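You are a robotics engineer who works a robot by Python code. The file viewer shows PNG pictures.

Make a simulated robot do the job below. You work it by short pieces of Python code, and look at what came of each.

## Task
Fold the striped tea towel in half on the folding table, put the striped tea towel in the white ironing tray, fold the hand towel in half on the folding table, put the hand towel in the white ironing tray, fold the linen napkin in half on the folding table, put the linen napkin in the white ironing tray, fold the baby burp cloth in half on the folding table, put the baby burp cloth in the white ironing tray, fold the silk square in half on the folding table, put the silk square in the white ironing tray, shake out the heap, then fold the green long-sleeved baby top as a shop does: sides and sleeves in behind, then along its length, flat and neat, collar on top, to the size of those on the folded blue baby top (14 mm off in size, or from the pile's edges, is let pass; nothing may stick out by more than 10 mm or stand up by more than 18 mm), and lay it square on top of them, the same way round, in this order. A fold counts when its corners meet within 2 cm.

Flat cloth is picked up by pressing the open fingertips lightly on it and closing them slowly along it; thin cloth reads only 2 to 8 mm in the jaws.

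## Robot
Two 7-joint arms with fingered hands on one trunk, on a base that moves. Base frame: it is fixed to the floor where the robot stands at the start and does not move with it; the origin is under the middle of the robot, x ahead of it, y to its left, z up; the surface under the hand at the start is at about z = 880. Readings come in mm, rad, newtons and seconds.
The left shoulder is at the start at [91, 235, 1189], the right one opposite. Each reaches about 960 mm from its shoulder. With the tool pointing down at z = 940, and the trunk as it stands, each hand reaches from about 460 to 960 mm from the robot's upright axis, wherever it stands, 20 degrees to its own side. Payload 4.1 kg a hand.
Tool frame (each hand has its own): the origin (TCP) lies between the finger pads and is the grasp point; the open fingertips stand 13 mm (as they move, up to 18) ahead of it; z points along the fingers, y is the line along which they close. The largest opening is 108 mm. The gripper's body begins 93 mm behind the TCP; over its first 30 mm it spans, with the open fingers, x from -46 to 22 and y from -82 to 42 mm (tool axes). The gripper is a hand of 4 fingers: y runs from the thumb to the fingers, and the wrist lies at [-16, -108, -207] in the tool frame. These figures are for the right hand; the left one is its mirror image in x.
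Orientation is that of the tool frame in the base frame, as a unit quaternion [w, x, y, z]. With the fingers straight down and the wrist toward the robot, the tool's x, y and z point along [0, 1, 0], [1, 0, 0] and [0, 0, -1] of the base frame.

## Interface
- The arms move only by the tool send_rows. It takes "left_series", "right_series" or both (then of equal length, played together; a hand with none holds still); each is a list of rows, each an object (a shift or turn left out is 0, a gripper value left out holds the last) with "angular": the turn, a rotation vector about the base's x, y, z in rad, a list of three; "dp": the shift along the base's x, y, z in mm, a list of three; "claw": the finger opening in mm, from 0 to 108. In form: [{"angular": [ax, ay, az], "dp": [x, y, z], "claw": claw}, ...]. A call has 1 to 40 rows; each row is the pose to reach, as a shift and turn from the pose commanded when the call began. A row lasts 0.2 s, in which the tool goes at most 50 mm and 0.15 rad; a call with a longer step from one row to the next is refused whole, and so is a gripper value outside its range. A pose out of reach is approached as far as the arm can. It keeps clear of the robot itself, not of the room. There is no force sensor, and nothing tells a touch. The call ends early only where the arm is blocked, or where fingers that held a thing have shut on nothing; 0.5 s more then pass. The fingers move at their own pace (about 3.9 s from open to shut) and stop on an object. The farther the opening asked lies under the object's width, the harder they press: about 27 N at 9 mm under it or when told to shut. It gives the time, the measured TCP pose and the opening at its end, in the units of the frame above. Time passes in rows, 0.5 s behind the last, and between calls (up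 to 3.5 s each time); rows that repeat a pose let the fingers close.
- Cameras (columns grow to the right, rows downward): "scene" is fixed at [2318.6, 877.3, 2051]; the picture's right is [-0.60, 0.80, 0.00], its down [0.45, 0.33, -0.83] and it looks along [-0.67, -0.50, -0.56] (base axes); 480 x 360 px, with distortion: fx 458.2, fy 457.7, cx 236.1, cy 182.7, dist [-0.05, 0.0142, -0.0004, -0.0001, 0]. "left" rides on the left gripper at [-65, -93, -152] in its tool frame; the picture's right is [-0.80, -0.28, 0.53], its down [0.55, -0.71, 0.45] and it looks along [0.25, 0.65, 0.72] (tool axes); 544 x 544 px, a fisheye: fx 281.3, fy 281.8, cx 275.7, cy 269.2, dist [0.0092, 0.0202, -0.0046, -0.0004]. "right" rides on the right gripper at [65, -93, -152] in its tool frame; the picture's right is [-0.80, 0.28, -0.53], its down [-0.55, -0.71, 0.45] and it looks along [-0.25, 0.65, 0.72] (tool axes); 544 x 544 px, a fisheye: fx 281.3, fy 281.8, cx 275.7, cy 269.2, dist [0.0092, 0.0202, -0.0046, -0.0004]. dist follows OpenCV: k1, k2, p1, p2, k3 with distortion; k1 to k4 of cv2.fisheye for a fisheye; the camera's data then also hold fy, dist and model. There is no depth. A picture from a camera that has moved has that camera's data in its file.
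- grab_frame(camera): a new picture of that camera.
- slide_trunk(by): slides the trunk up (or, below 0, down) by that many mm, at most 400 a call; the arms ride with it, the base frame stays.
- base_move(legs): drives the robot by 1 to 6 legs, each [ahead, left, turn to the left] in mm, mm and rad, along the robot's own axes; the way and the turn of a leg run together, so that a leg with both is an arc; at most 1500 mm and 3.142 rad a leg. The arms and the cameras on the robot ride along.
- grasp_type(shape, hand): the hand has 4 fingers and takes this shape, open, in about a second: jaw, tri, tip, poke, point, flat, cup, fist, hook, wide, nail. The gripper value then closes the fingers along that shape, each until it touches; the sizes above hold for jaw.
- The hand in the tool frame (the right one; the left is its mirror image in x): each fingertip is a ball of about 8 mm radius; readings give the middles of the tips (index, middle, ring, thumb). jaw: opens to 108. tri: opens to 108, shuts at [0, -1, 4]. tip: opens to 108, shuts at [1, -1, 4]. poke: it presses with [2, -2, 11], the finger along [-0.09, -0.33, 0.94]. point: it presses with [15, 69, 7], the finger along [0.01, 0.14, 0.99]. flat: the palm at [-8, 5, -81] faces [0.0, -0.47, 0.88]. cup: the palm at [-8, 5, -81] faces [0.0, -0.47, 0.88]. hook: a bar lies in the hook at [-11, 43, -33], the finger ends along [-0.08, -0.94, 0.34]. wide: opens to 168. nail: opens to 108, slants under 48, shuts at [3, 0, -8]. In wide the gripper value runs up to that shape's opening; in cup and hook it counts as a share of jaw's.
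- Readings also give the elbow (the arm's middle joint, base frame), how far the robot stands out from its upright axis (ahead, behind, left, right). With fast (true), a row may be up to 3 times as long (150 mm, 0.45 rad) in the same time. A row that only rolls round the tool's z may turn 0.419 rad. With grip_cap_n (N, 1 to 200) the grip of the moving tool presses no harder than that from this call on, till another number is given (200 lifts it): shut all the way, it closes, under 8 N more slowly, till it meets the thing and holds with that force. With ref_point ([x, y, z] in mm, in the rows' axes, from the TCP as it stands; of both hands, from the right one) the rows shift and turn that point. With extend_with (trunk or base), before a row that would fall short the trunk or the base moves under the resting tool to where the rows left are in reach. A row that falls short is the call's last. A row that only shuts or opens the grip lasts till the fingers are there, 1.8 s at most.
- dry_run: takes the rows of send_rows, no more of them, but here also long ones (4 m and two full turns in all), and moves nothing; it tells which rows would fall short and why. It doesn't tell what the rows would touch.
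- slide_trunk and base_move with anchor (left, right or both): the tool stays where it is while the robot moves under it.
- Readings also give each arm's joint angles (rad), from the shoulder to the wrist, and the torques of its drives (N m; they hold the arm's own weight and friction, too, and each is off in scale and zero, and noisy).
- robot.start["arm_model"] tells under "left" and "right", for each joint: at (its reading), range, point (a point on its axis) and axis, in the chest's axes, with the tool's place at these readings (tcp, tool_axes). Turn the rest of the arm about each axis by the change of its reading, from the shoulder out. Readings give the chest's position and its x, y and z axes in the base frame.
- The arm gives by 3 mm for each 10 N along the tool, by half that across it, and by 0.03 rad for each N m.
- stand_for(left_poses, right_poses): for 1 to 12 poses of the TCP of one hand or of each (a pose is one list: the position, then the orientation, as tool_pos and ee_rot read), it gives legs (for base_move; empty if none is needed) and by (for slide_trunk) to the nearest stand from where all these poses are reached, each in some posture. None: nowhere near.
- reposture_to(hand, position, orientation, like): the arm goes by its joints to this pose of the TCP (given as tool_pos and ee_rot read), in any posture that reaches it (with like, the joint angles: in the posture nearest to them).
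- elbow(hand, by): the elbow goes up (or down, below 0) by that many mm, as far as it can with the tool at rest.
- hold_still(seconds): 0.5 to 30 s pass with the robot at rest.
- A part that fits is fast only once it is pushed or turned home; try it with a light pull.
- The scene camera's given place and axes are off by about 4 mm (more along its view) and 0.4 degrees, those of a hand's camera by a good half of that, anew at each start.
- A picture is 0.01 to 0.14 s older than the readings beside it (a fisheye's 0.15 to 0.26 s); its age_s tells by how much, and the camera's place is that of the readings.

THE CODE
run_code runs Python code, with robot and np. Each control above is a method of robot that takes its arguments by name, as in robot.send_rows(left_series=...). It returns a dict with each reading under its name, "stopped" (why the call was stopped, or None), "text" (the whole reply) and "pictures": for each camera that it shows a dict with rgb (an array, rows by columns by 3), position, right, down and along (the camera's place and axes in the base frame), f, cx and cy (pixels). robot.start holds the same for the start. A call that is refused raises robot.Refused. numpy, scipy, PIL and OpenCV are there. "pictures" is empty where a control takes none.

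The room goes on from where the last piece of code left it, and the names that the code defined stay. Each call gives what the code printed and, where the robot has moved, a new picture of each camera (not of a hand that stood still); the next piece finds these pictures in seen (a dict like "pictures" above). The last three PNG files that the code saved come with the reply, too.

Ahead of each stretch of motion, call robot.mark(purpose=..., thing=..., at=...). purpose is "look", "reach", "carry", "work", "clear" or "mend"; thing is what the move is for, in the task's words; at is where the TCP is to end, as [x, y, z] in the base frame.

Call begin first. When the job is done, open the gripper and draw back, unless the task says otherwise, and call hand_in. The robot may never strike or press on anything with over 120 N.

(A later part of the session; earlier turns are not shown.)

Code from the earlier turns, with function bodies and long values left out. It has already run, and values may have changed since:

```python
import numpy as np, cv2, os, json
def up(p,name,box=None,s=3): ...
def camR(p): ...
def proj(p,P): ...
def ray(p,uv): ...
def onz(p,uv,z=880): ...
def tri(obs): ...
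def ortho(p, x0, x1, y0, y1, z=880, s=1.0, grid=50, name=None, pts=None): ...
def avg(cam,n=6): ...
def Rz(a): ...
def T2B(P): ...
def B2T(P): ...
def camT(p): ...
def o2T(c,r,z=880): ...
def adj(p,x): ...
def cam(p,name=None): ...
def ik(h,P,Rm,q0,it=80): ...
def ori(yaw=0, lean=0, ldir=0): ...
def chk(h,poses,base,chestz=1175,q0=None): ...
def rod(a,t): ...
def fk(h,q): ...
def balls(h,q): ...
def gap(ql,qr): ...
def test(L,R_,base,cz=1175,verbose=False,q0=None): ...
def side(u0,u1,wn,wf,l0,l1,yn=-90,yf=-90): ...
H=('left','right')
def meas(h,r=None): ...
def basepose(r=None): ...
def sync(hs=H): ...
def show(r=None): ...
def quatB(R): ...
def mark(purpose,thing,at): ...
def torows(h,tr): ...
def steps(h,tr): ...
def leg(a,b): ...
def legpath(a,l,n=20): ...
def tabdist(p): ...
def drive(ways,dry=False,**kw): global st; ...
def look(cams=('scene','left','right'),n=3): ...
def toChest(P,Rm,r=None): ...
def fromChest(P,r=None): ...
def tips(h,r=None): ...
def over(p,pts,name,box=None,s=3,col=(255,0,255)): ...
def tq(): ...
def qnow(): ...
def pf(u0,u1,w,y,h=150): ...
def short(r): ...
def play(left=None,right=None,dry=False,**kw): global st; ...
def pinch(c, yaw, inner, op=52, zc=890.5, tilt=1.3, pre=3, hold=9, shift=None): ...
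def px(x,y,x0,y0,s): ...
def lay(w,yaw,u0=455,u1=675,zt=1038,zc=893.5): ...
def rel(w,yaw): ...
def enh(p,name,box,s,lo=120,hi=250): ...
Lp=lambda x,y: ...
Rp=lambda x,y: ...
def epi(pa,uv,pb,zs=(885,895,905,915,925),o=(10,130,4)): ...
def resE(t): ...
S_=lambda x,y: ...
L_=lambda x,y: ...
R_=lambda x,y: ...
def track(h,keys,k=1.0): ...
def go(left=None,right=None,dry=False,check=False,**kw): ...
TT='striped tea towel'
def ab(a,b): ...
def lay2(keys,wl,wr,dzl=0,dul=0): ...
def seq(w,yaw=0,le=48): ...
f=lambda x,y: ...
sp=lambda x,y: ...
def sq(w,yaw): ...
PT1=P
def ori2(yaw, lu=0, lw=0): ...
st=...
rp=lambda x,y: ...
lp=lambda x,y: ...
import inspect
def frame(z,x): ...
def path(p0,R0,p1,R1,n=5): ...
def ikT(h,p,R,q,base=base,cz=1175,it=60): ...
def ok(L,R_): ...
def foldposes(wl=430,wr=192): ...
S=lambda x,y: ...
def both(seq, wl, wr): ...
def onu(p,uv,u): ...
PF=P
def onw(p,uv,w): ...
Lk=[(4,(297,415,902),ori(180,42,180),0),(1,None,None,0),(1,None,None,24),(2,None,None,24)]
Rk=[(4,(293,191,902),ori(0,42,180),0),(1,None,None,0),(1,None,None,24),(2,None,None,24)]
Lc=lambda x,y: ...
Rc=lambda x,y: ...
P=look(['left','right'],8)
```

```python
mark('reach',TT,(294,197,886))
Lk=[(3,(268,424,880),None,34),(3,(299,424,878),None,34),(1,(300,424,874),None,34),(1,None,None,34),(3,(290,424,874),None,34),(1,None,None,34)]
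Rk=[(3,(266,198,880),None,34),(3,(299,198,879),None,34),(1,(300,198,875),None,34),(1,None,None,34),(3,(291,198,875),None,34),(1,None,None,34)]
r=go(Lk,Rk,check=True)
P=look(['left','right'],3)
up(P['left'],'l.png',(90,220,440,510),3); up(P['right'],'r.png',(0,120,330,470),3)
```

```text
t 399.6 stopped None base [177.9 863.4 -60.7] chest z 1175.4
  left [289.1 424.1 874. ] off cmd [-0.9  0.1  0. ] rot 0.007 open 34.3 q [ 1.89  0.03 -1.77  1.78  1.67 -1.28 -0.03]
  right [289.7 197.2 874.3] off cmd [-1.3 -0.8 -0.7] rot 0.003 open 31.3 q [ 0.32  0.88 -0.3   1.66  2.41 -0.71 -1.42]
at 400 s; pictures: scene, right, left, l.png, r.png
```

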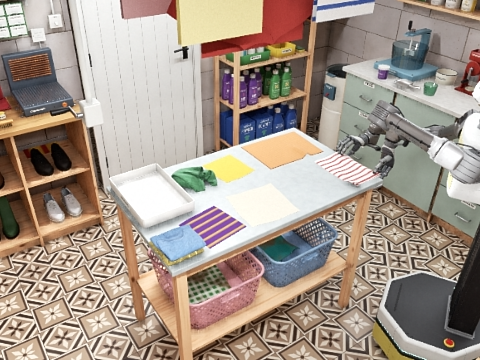

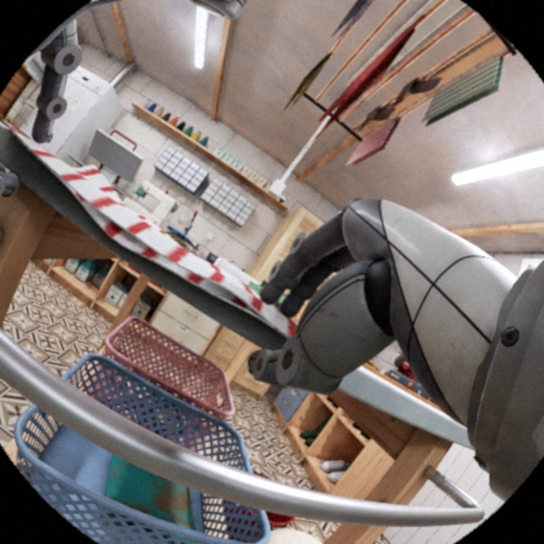

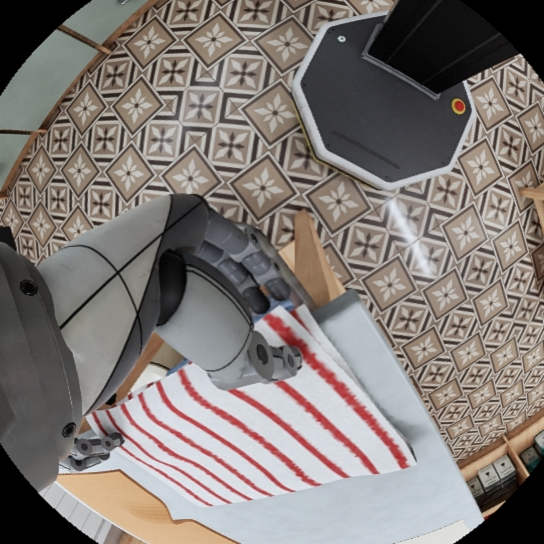

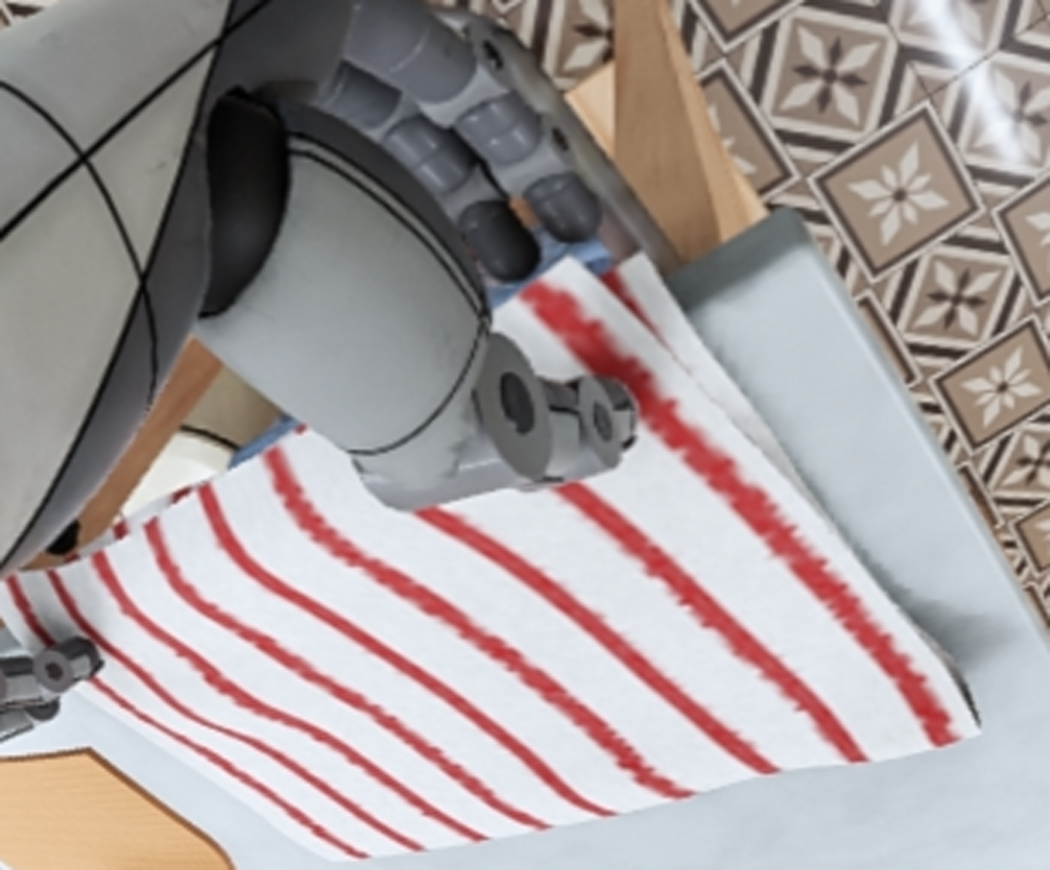

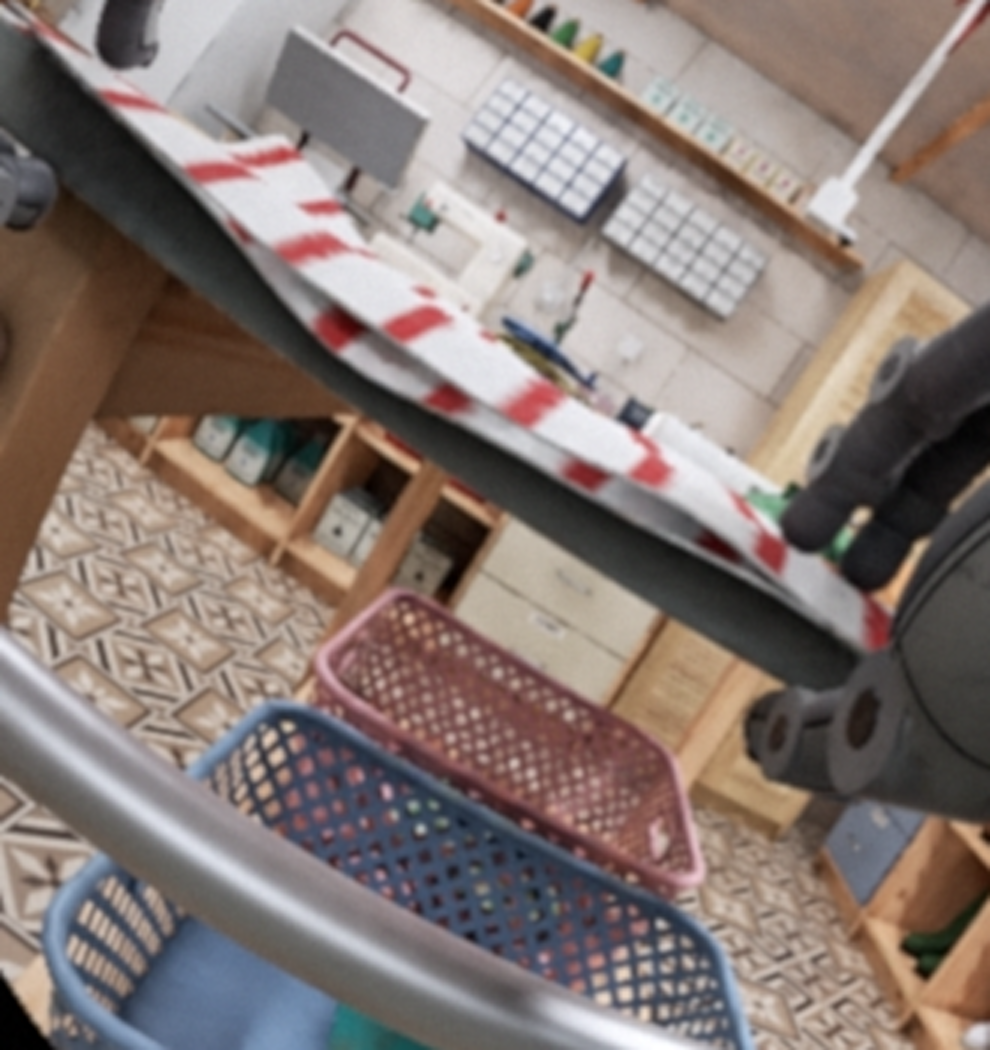

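```python
print(np.round(onz(P['left'],px(570,256,90,220,3),887)),np.round(onz(P['left'],px(642,252,90,220,3),883)))
for h in H: print(h,np.round(tips(h),1).tolist())
ortho(P['left'],230,560,100,500,885,2.4,50,'o.png')
Lc=lambda x,y:(P['left'],px(x,y,90,220,3)); Rc=lambda x,y:(P['right'],px(x,y,0,120,3))
for n,a,b in [('top8',(55,573),(774,567)),('top7',(101,553),(655,484)),('top6',(153,522),(523,420)),('bot7',(120,528),(578,480)),('bot6',(180,494),(443,406))]:
    X,e=tri([Lc(*a),Rc(*b)]); print(n,np.round(X),e)
```

```text
[272. 437. 887.] [281. 449. 883.]
left [[278.7, 433.6, 852.2], [279.4, 414.2, 851.4], [275.5, 395.9, 853.4], [305.3, 421.4, 892.1]]
right [[306.8, 206.9, 891.3], [307.4, 188.0, 891.2], [304.6, 169.6, 894.6], [277.9, 195.1, 851.9]]
top8 [277. 216. 879.] [1.2, 1.2]
top7 [279. 246. 880.] [2.0, 2.0]
top6 [280. 274. 876.] [1.6, 1.6]
bot7 [277. 258. 873.] [0.4, 0.4]
bot6 [278. 288. 870.] [0.7, 0.7]
at 400 s; pictures: o.png
```

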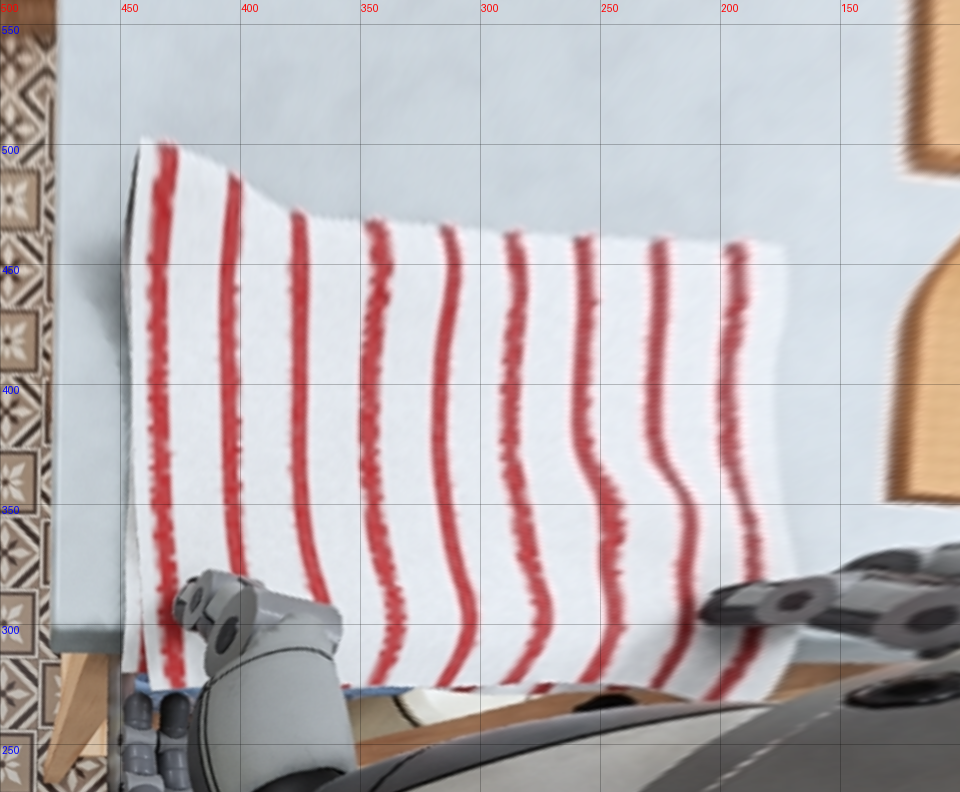

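```python
mark('mend',TT,(291,198,871.5))
Lk=[(2,(301,425,875),None,34),(2,(301,425,870),None,34),(1,None,None,34),(3,(291,425,870),None,34),(1,None,None,34)]
Rk=[(2,(300,198,877),None,34),(2,(300,198,871.5),None,34),(1,None,None,34),(3,(292,198,871.5),None,34),(1,None,None,34)]
r=go(Lk,Rk,check=True)
P=look(['left','right'],3)
up(P['left'],'l.png',(90,220,440,510),3); up(P['right'],'r.png',(0,120,330,470),3);ortho(P['left'],230,560,100,500,885,2.4,50,'o.png')
```

```text
t 402.1 stopped None base [178.  863.3 -60.7] chest z 1175.5
  left [290.4 424.8 870.4] off cmd [-0.6 -0.2  0.4] rot 0.007 open 33.9 q [ 1.88  0.03 -1.77  1.78  1.66 -1.28 -0.03]
  right [291.1 197.7 872. ] off cmd [-0.9 -0.3  0.5] rot 0.003 open 33.1 q [ 0.32  0.87 -0.29  1.66  2.4  -0.72 -1.42]
at 403 s; pictures: scene, left, l.png, r.png, o.png
```

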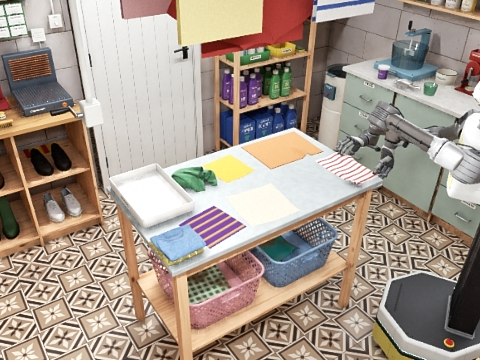

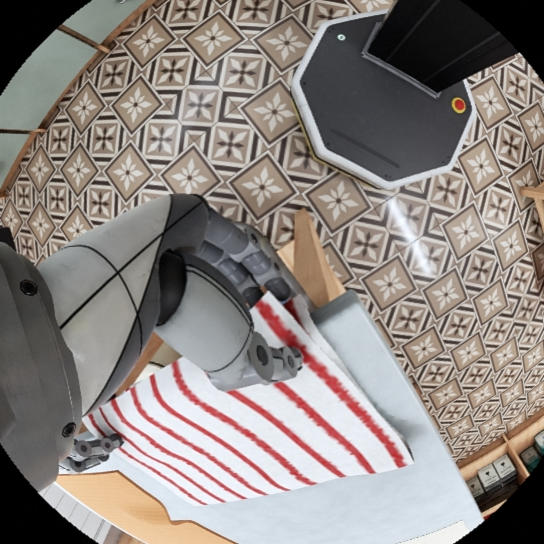

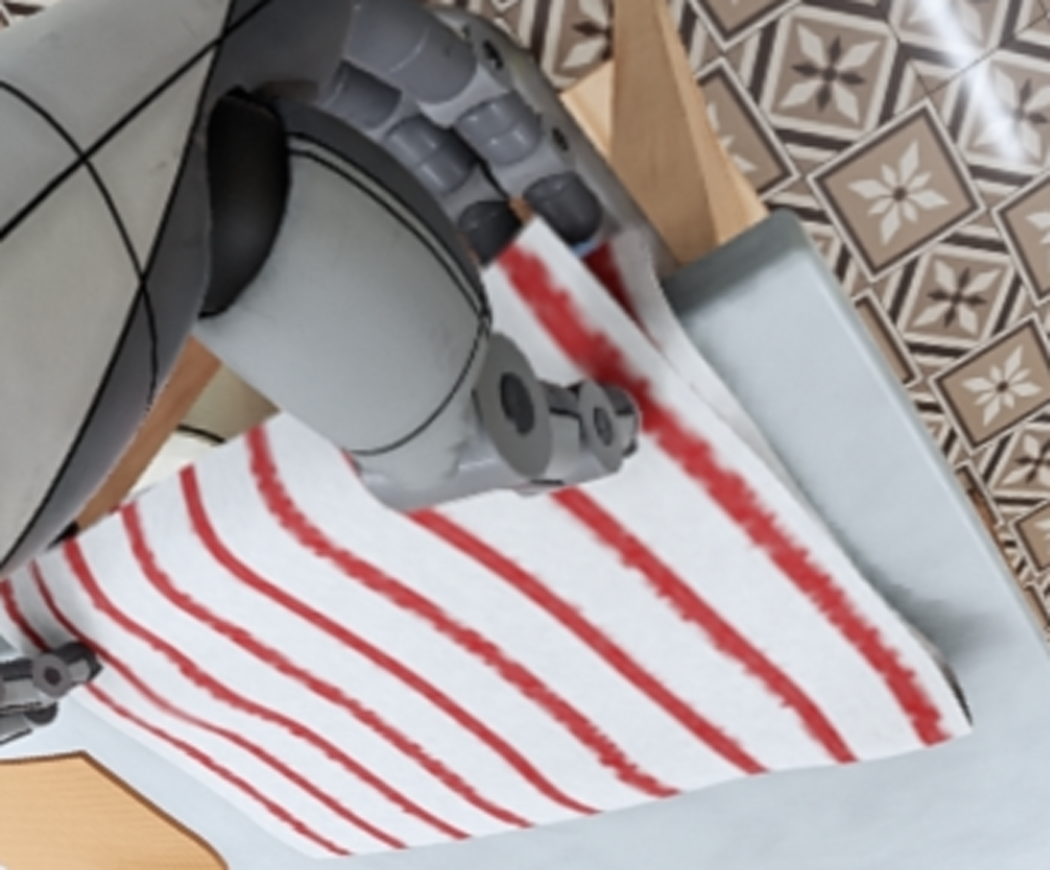

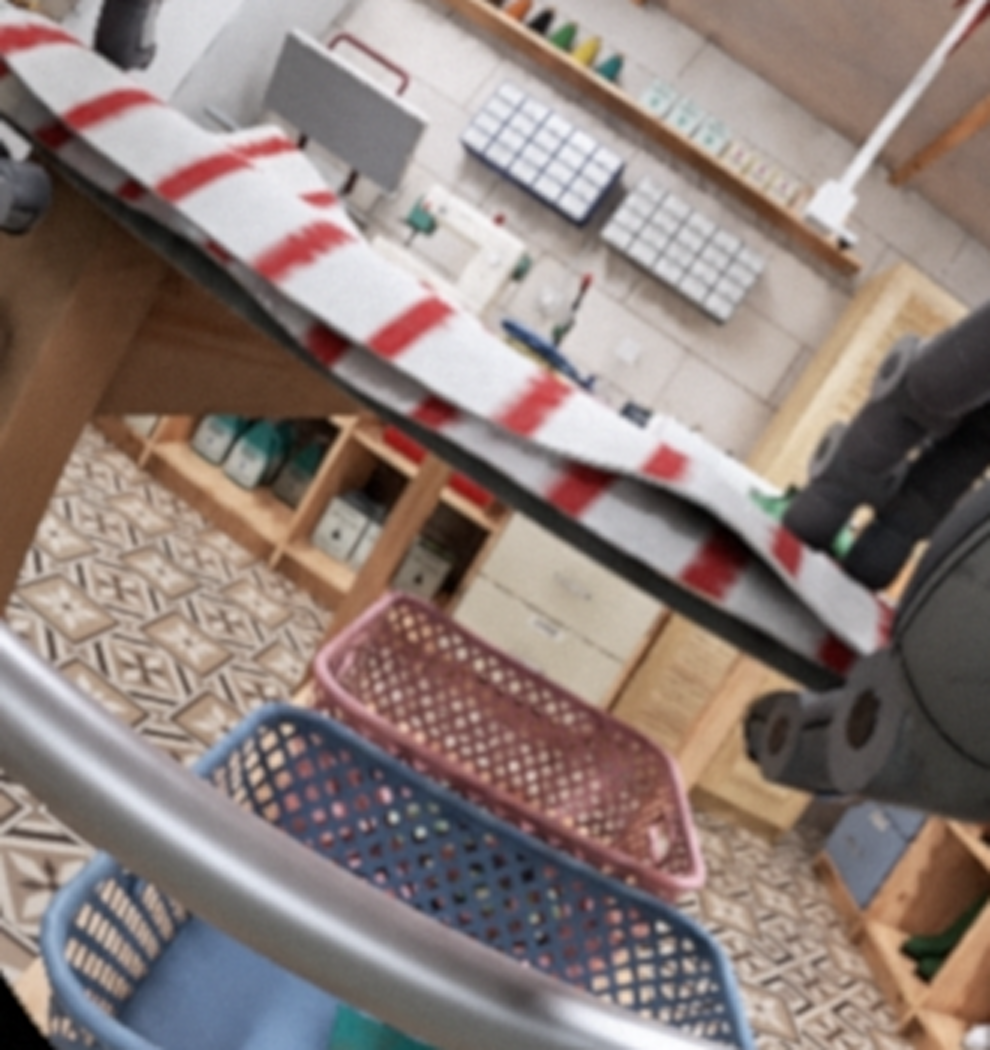

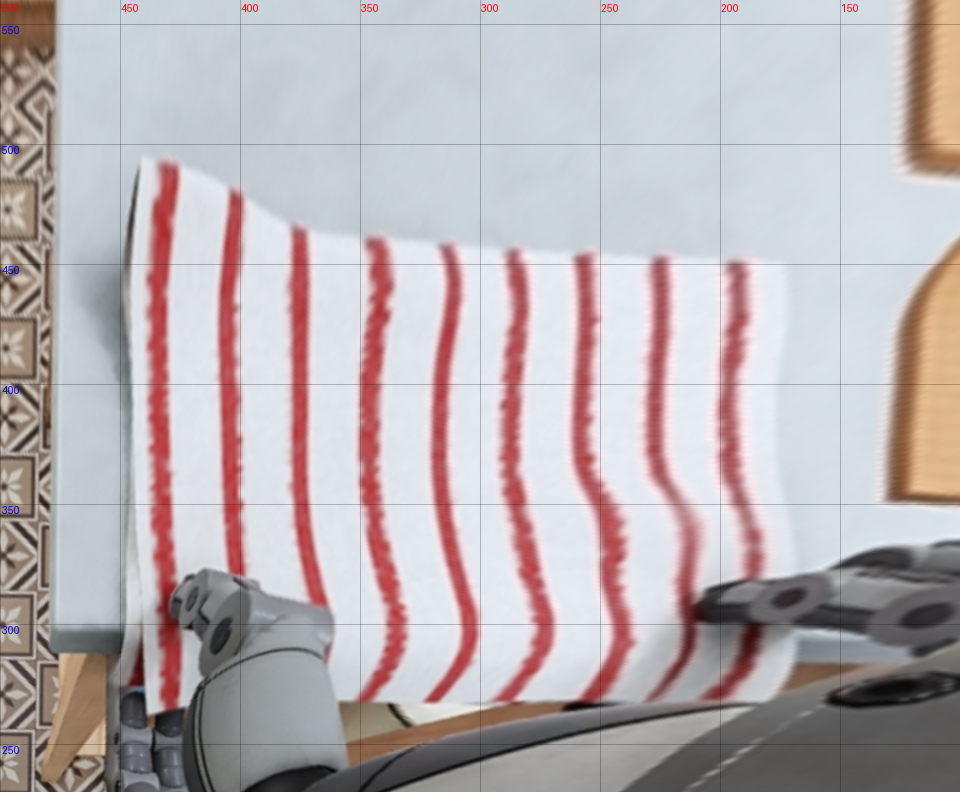

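```python
mark('reach',TT,(295,198,886))
Lk=[(1,(290.5,425,872),None,0),(6,(295,425,886),None,0),(4,None,None,0)]
Rk=[(1,(291.5,198,873),None,0),(6,(295,198,886),None,0),(4,None,None,0)]
r=go(Lk,Rk,check=True)
mark('carry',TT,(330,200,965))
r=go([(7,(335,423,970),ori(180,35,180),0),(1,None,None,0)],[(7,(335,201,970),ori(0,35,180),0),(1,None,None,0)],check=True)
P=look(['scene','left','right'],3)
up(P['left'],'l.png',(90,220,440,510),3); up(P['right'],'r.png',(0,120,330,470),3)
```

```text
t 405.8 stopped None base [177.8 863.3 -60.7] chest z 1175.1
  left [291.8 425.4 886.5] off cmd [-3.2  0.4  0.5] rot 0.005 open 1.4 q [ 1.91  0.06 -1.76  1.8   1.69 -1.28 -0.04]
  right [293.2 197.4 887.7] off cmd [-1.8 -0.6  1.7] rot 0.006 open 0.0 q [ 0.33  0.88 -0.29  1.68  2.4  -0.7  -1.39]
t 408.4 stopped None base [177.8 863.3 -60.7] chest z 1174.5
  left [334.6 422.9 969.9] off cmd [-0.4 -0.1 -0.1] rot 0.002 open 0.0 q [ 1.88  0.44 -1.57  2.    1.79 -1.16 -0.22]
  right [333.6 199.7 969.4] off cmd [-1.4 -1.3 -0.6] rot 0.002 open 0.0 q [ 0.89  1.25 -0.93  1.94  2.09 -0.34 -0.7 ]
at 410 s; pictures: scene, right, left, l.png, r.png
```

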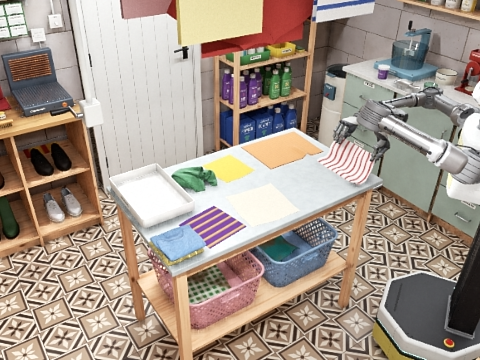

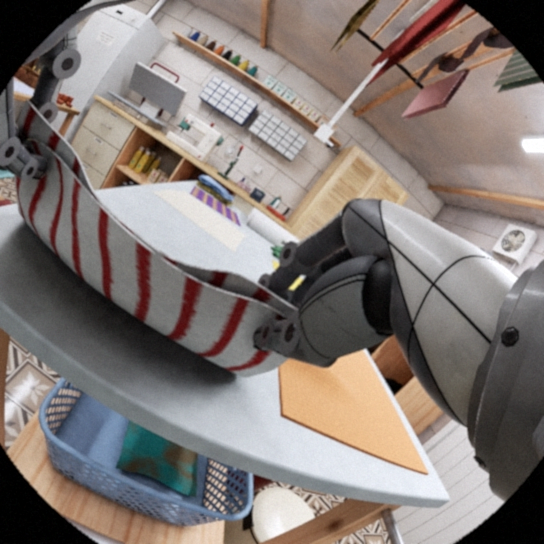

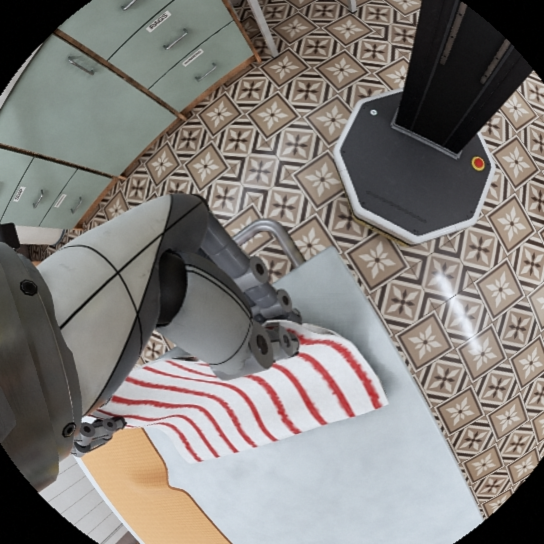

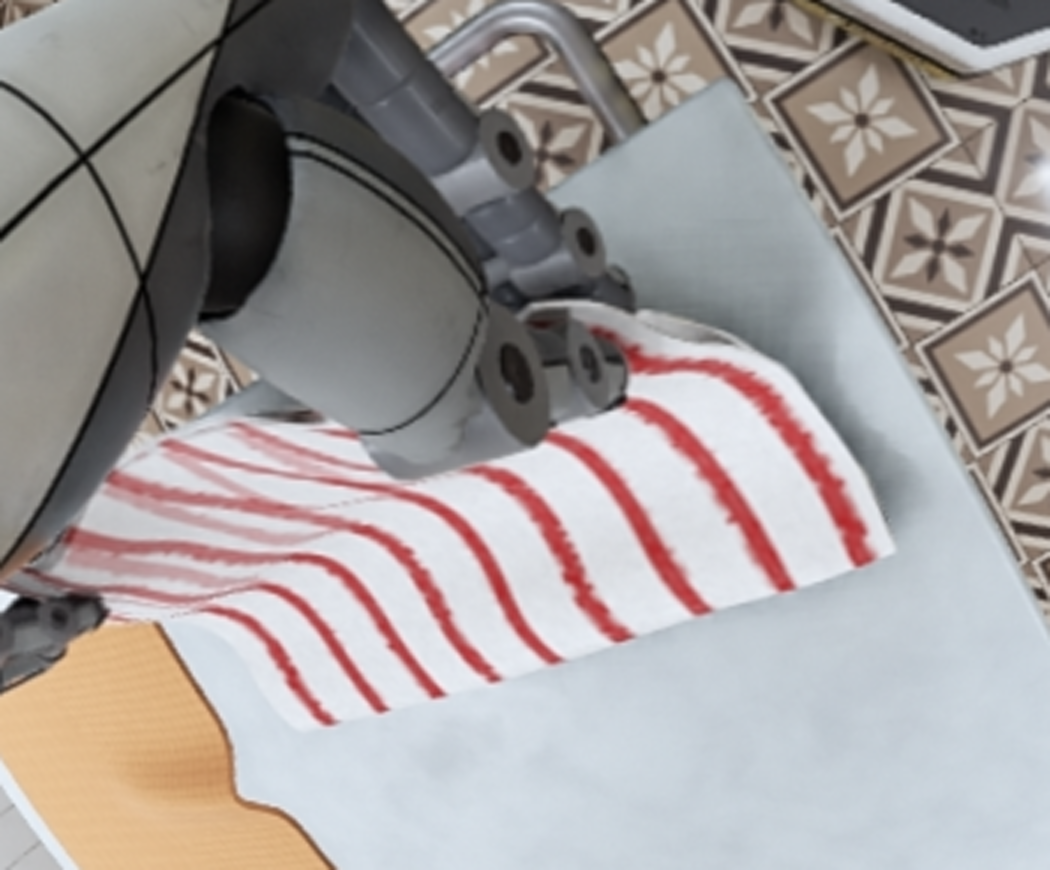

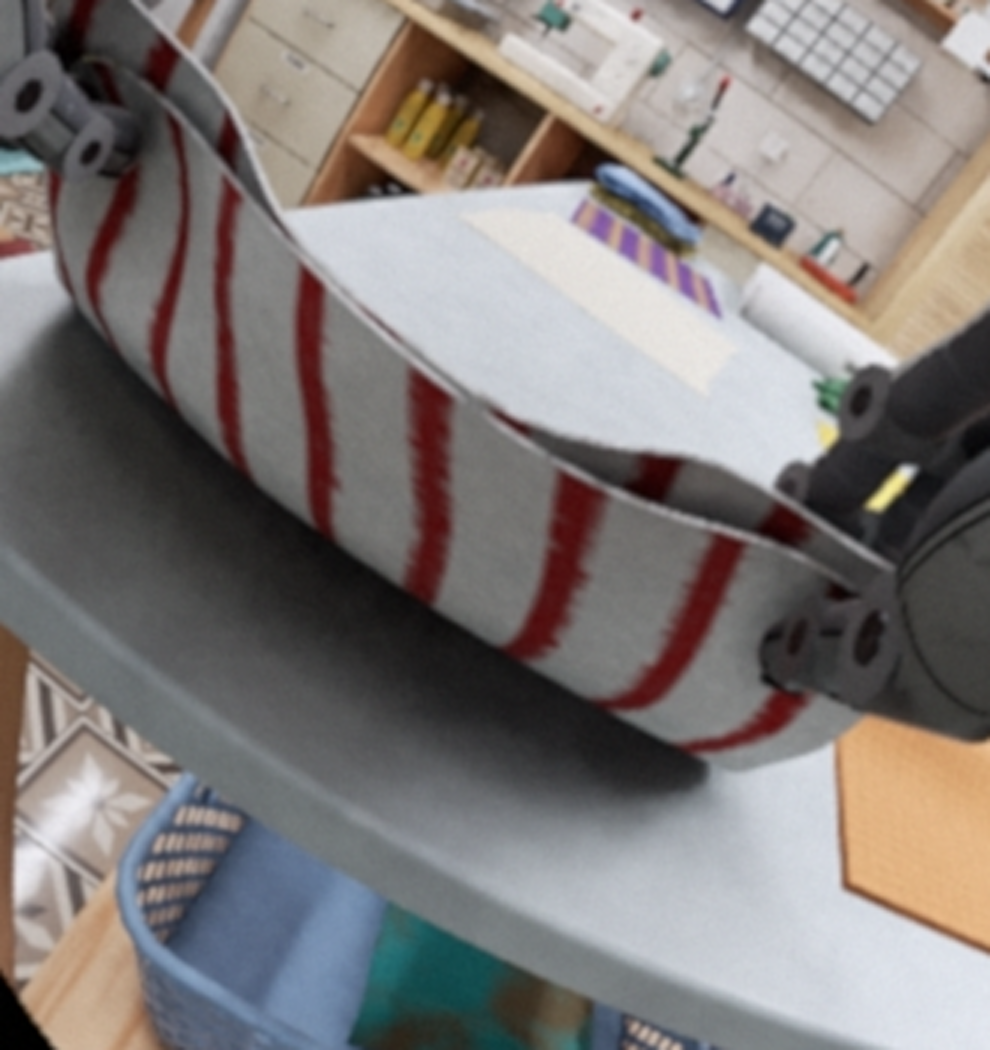

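```python
for h in H: print(h,st[h+'_fingertips'],st[h+'_opening'])
print(st['text'][:1500])
P=look(['scene','left','right'],4)
enh(P['left'],'l.png',(210,260,350,400),7,30,255); enh(P['right'],'r.png',(200,240,340,380),7,0,200); enh(P['right'],'r2.png',(0,80,120,220),7,0,220)
```

```text
left [[-11.1, -3.1, 2.4], [8.0, 1.4, 5.0], [27.6, 2.4, 1.2], [0.4, -17.1, 3.1]] 0.0
right [[9.3, 11.0, 3.9], [-9.0, 7.4, 6.0], [-26.4, 3.3, -0.4], [0.8, -8.7, 3.8]] 0.0
time_s: 408.4
left_tool_pos: [451.5, 294.9, 969.9]
left_ee_rot: [0.176, -0.557, 0.774, -0.243]
left_opening: 0.0
left_shape: jaw
left_fingertips: [[-11.1, -3.1, 2.4], [8.0, 1.4, 5.0], [27.6, 2.4, 1.2], [0.4, -17.1, 3.1]]
left_joint angles: [1.881, 0.436, -1.574, 1.997, 1.787, -1.157, -0.216]
left_joint torques: [15.33, 6.45, 12.37, -4.65, -0.87, 0.02, -0.01]
left_elbow: [737.0, 355.0, 1320.0]
right_tool_pos: [379.7, 83.5, 969.4]
right_ee_rot: [0.245, 0.774, 0.557, 0.175]
right_opening: 0.0
right_shape: jaw
right_fingertips: [[9.3, 11.0, 3.9], [-9.0, 7.4, 6.0], [-26.4, 3.3, -0.4], [0.8, -8.7, 3.8]]
right_joint angles: [0.888, 1.255, -0.934, 1.943, 2.091, -0.337, -0.698]
right_joint torques: [13.65, 9.24, 12.75, 1.45, -0.56, 0.65, 0.08]
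right_elbow: [-60.0, 379.0, 1139.0]
left joints allow a turn about the tool's z of: [1.745, -2.443]
right joints allow a turn about the tool's z of: [0.0, -2.967]
trunk travel left (down, up): [-682.0, 258.0]
robot x, y, heading: [442.6, 762.3, -1.383]
stands out: [700.0, 290.0, 310.0, 640.0]
chest position: [439.1, 758.5, 1174.5]
chest axes: [[0.1842, -0.9829, -0.0042], [0.9829, 0.1842, 0.0018], [-0.001, -0.0045, 1.0]]
at 410 s; pictures: l.png, r.png, r2.png
```

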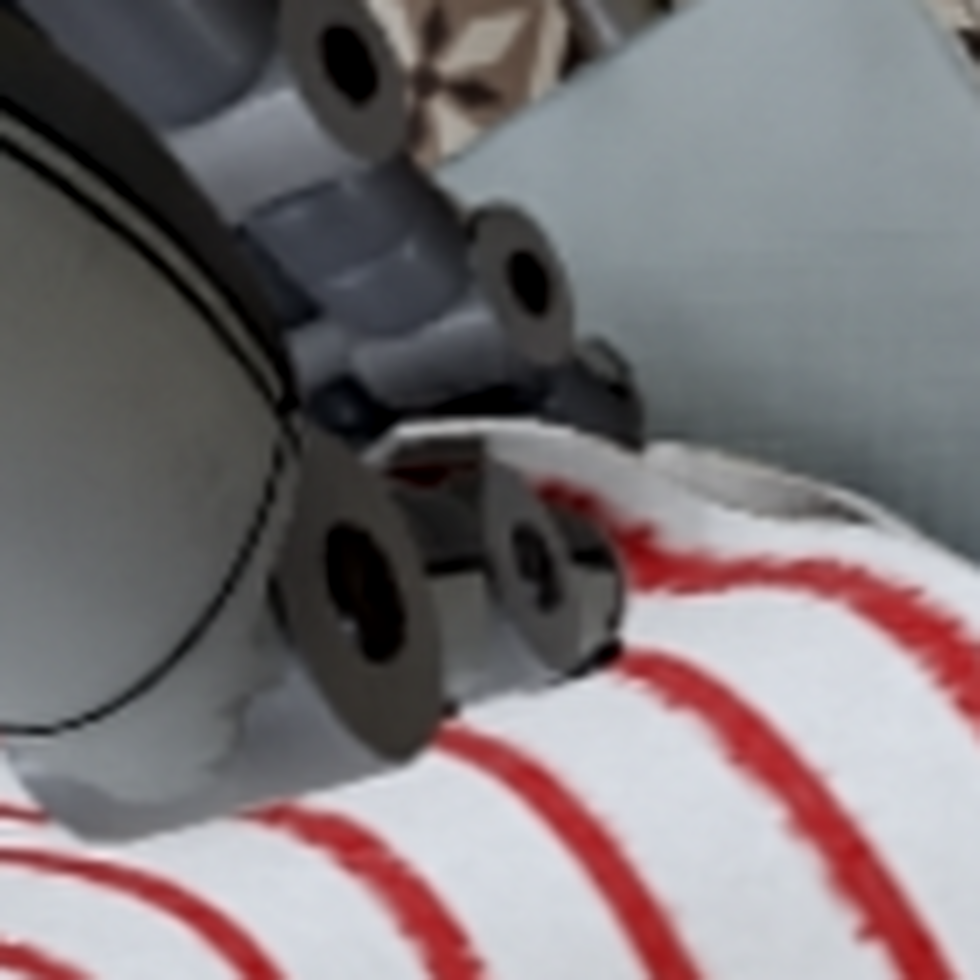

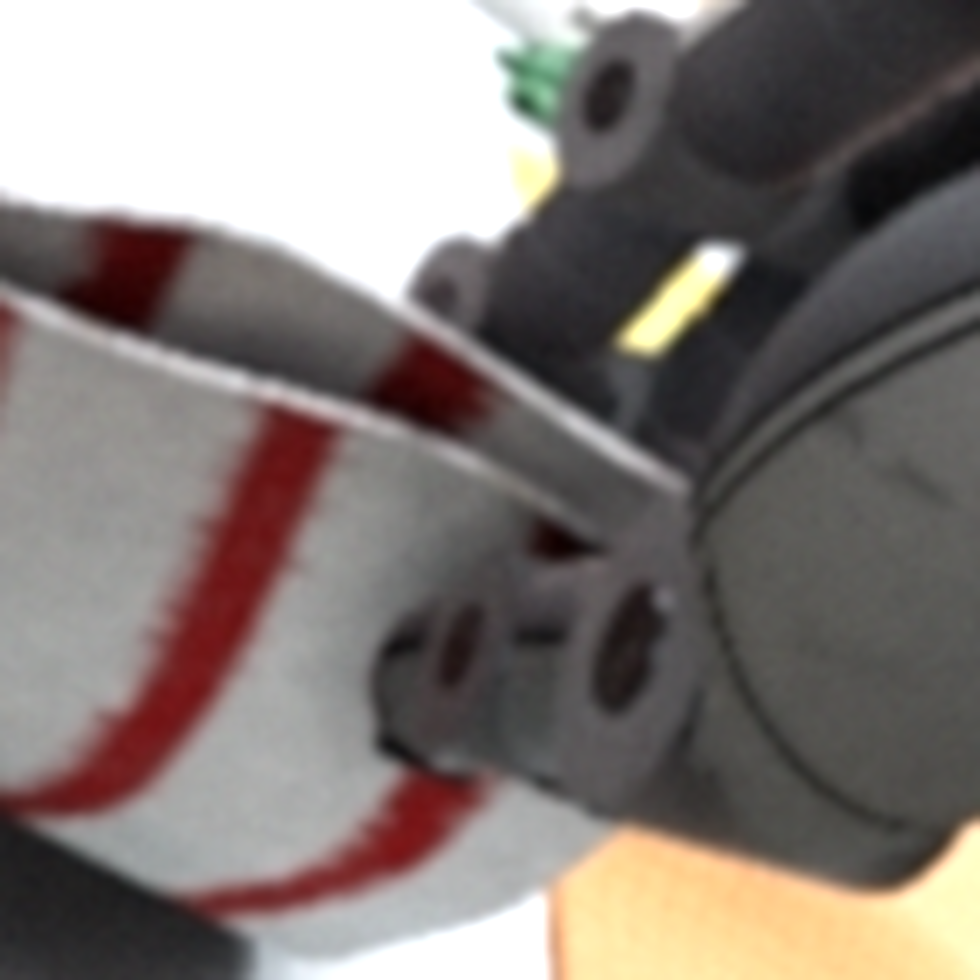

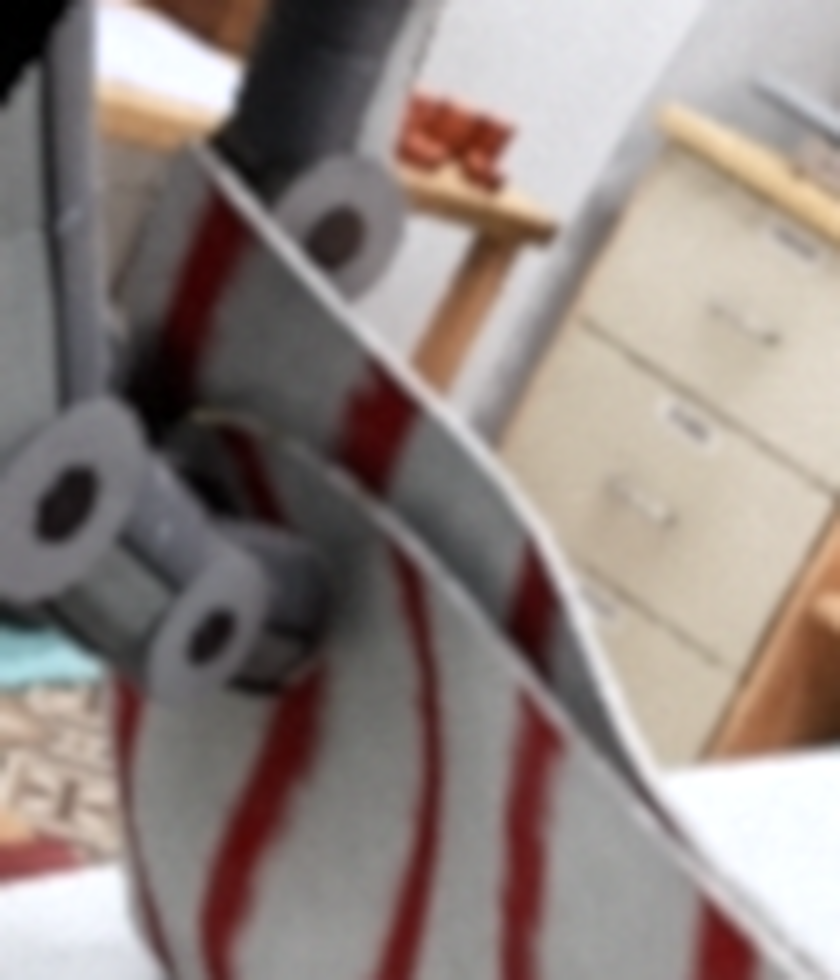

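```python
tl=tips('left'); print(np.round(tl)); pc=(tl[3]+(tl[0]+tl[1])/2)/2; print('pinch',np.round(pc))
for n,a,ws in [('top corner',(200,148),(430,436)),('top s1',(232,183),(420,426)),('top s2',(398,372),(391,397)),('top s3',(543,540),(362,368)),('bot s1?',(228,418),(430,436)),('bot s2?',(398,540),(399,405)),('bot s3',(535,690),(369,375))]:
    print(n,[np.round(onw(P['right'],px(*a,0,80,7),w)).tolist() for w in ws])
print(P['right']['position'])
up(P['right'],'r.png',(0,60,330,410),3); up(P['scene'],'s.png',(300,100,410,200),9)
```

```text
[[339. 434. 970.]
 [336. 415. 965.]
 [333. 395. 967.]
 [350. 423. 977.]]
pinch [344. 423. 972.]
top corner [[332.0, 430.0, 1002.0], [338.0, 436.0, 1001.0]]
top s1 [[329.0, 420.0, 1002.0], [335.0, 426.0, 1001.0]]
top s2 [[332.0, 391.0, 996.0], [339.0, 397.0, 994.0]]
top s3 [[324.0, 362.0, 993.0], [334.0, 368.0, 990.0]]
bot s1? [[355.0, 430.0, 974.0], [362.0, 436.0, 971.0]]
bot s2? [[355.0, 399.0, 974.0], [363.0, 405.0, 972.0]]
bot s3 [[347.0, 369.0, 973.0], [357.0, 375.0, 970.0]]
[ 170.4313619   264.33872376 1040.3       ]
at 410 s; pictures: r.png, s.png
```

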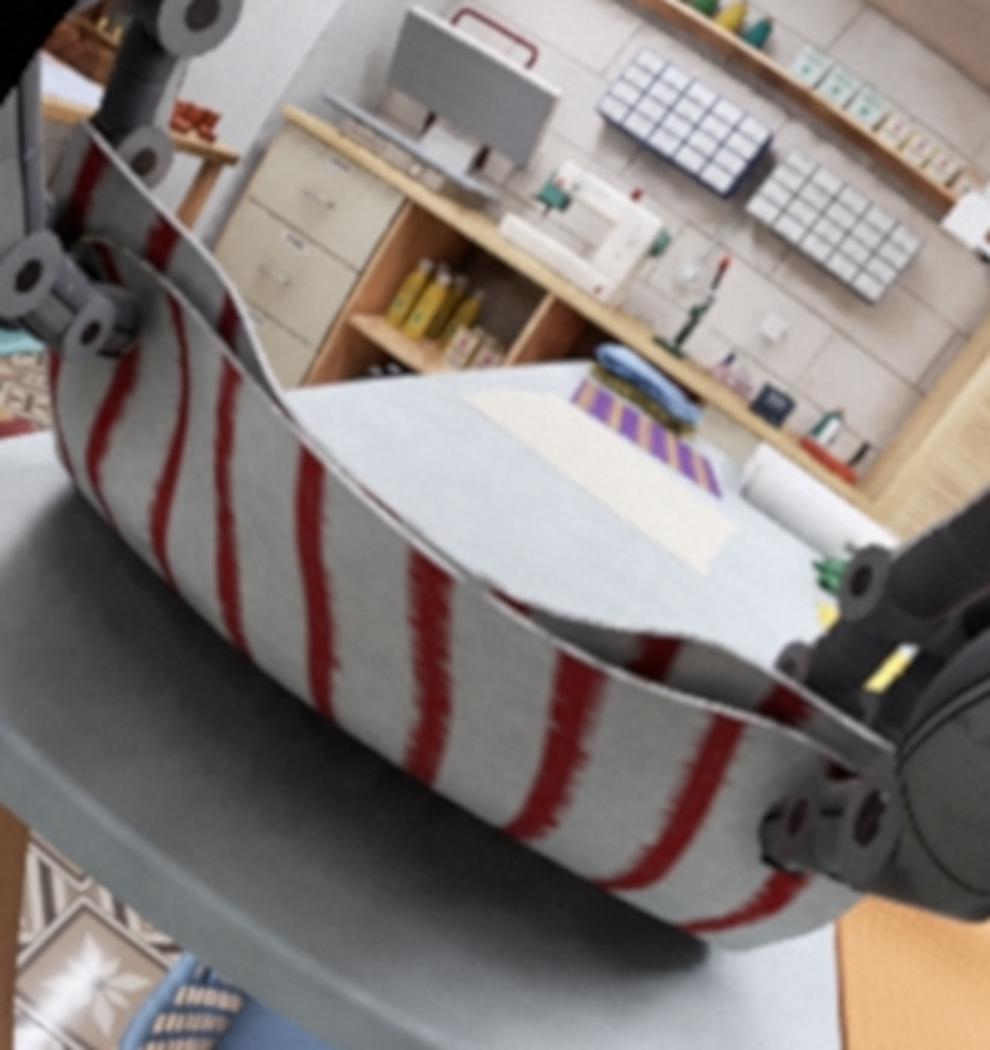

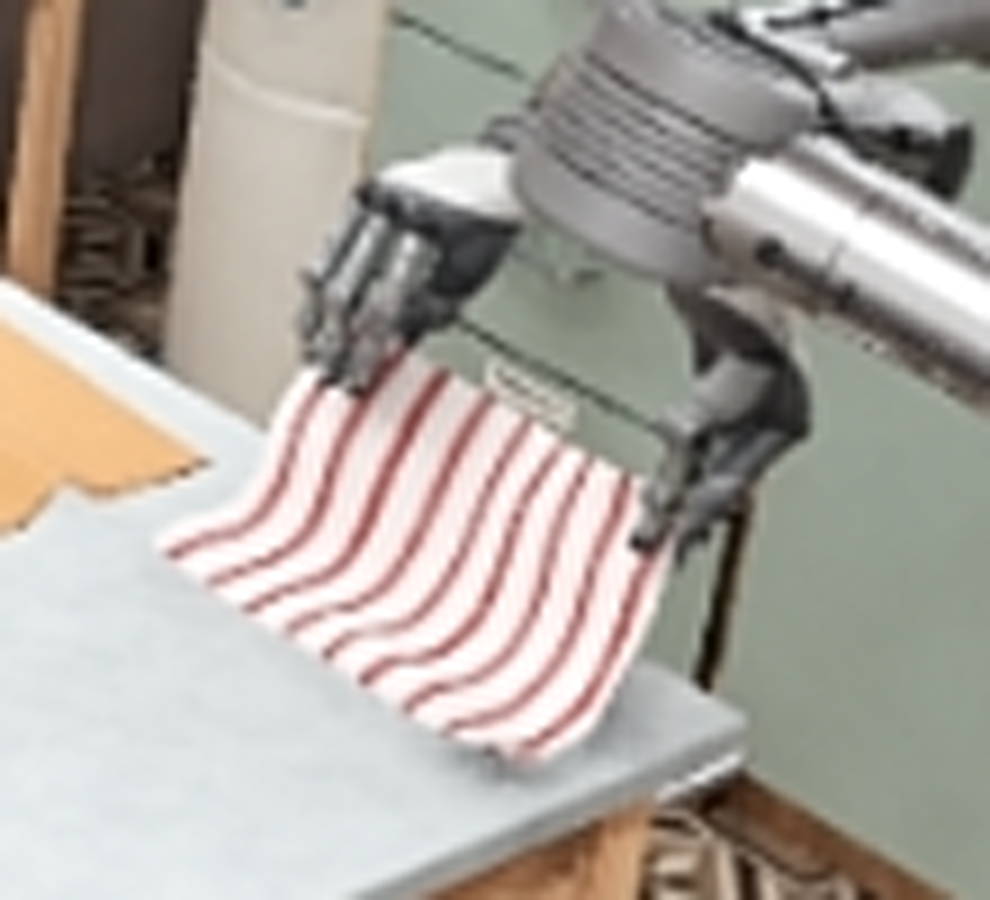

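```python
for a in [(179,44),(262,32)]:
    for b in [(327,53),(346,44)]:
        print(a,b,tri([(P['scene'],a),(PF['right'],b)]))
up(PT1['left'],'l.png',None,1.6); up(PT1['right'],'r.png',None,1.6)
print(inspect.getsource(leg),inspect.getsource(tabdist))
```

```text
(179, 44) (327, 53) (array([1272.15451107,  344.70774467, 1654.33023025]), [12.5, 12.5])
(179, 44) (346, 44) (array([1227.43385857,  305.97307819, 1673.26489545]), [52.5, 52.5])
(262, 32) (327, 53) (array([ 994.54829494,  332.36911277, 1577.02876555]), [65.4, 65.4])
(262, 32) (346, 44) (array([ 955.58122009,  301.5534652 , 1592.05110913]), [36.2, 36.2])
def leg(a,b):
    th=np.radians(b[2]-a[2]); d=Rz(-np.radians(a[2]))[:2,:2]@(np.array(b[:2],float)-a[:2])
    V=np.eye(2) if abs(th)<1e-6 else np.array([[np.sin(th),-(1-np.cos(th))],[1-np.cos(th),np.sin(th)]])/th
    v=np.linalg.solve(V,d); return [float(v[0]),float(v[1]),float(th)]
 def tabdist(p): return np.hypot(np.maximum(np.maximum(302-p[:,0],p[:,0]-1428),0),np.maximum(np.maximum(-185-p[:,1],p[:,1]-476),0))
at 410 s; pictures: l.png, r.png
```

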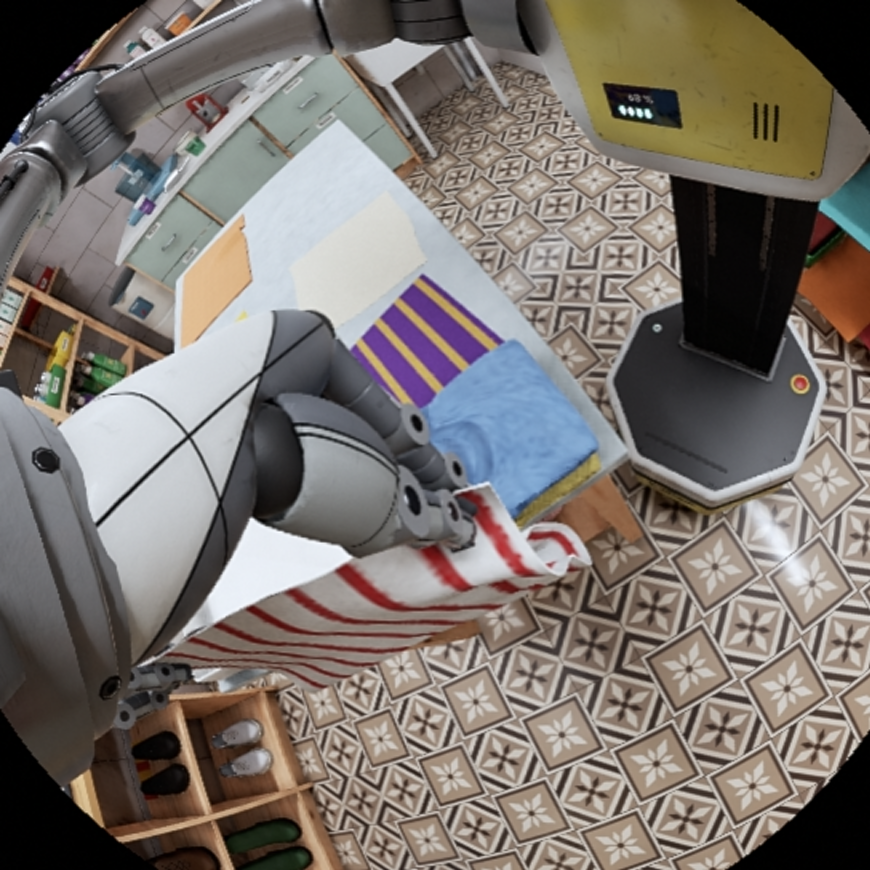

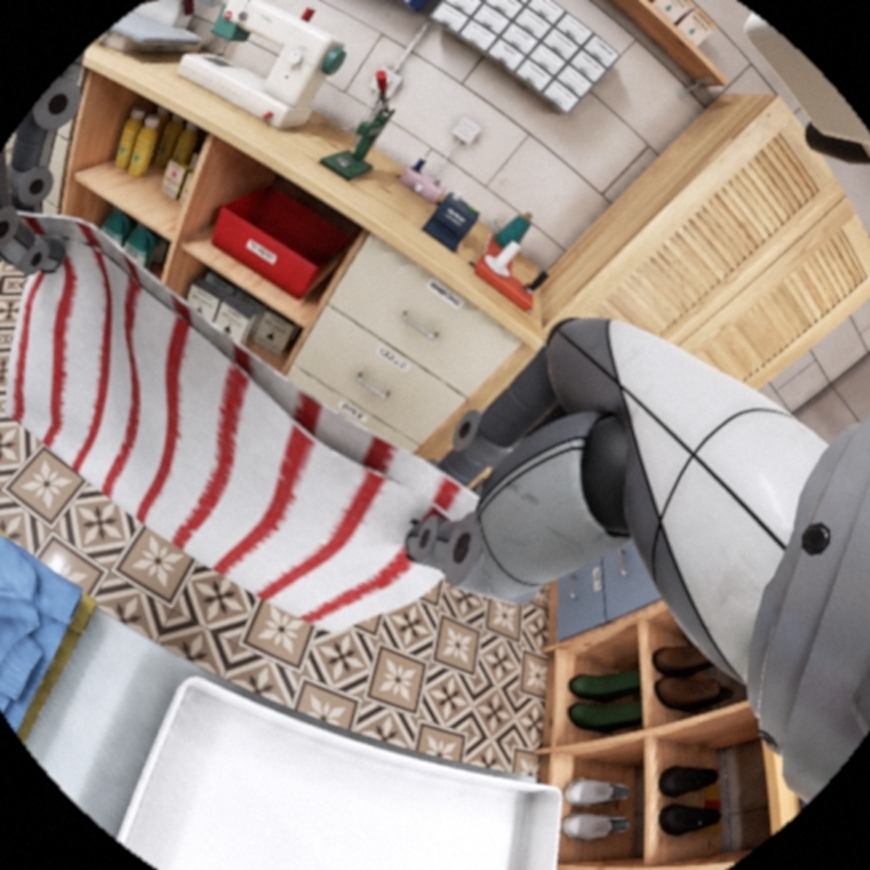

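```python
q0={'left':np.array(st['left_joint angles']),'right':np.array(st['right_joint angles'])}
def trayposes(wl=146,wr=-76,lw=10,lwl=0):
    seq=[(1380,1140,5),(1380,1065,5),(1300,990,15),(1215,902,20),(1215,970,15)]
    return [((u,wl,z),ori2(180,-l,lwl)) for u,z,l in seq],[((u,wr,z),ori2(0,-l,lw)) for u,z,l in seq]
for b in [(1235,792,-63),(1200,792,-63),(1280,792,-63),(1235,792,-55),(1235,792,-70),(1280,792,-55),(1320,792,-55),(1320,792,-63),(1160,792,-63)]:
    o=[]
    for lw in (0,10,20):
        L,R_=trayposes(lw=lw); o.append((lw,test(None,R_,b,q0=q0)[:2]))
    print(b,test(L,None,b,q0=q0)[:2],o,test(L,R_,b,q0=q0)[2])
```

```text
(1235, 792, -63) (2, np.float64(0.03)) [(0, (6, np.float64(0.4))), (10, (0, np.float64(0.8))), (20, (0, np.float64(0.81)))] 72
(1200, 792, -63) (0, np.float64(0.18)) [(0, (102, np.float64(0.02))), (10, (0, np.float64(0.75))), (20, (0, np.float64(0.85)))] 72
(1280, 792, -63) (99, np.float64(0.02)) [(0, (0, np.float64(0.51))), (10, (0, np.float64(0.79))), (20, (0, np.float64(0.78)))] 72
(1235, 792, -55) (103, np.float64(0.02)) [(0, (0, np.float64(0.62))), (10, (0, np.float64(0.76))), (20, (0, np.float64(0.7)))] 72
(1235, 792, -70) (0, np.float64(0.35)) [(0, (35, np.float64(0.33))), (10, (0, np.float64(0.44))), (20, (0, np.float64(0.87)))] 72
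(1280, 792, -55) (252, np.float64(0.02)) [(0, (0, np.float64(0.6))), (10, (0, np.float64(0.73))), (20, (0, np.float64(0.69)))] 72
(1320, 792, -55) (185, np.float64(0.04)) [(0, (0, np.float64(0.58))), (10, (0, np.float64(0.7))), (20, (0, np.float64(0.66)))] 74
(1320, 792, -63) (139, np.float64(0.02)) [(0, (0, np.float64(0.53))), (10, (0, np.float64(0.76))), (20, (0, np.float64(0.77)))] 72
(1160, 792, -63) (0, np.float64(0.3)) [(0, (32, np.float64(0.53))), (10, (0, np.float64(0.53))), (20, (0, np.float64(0.88)))] 72
at 410 s; pictures: none, as the robot has not moved
```

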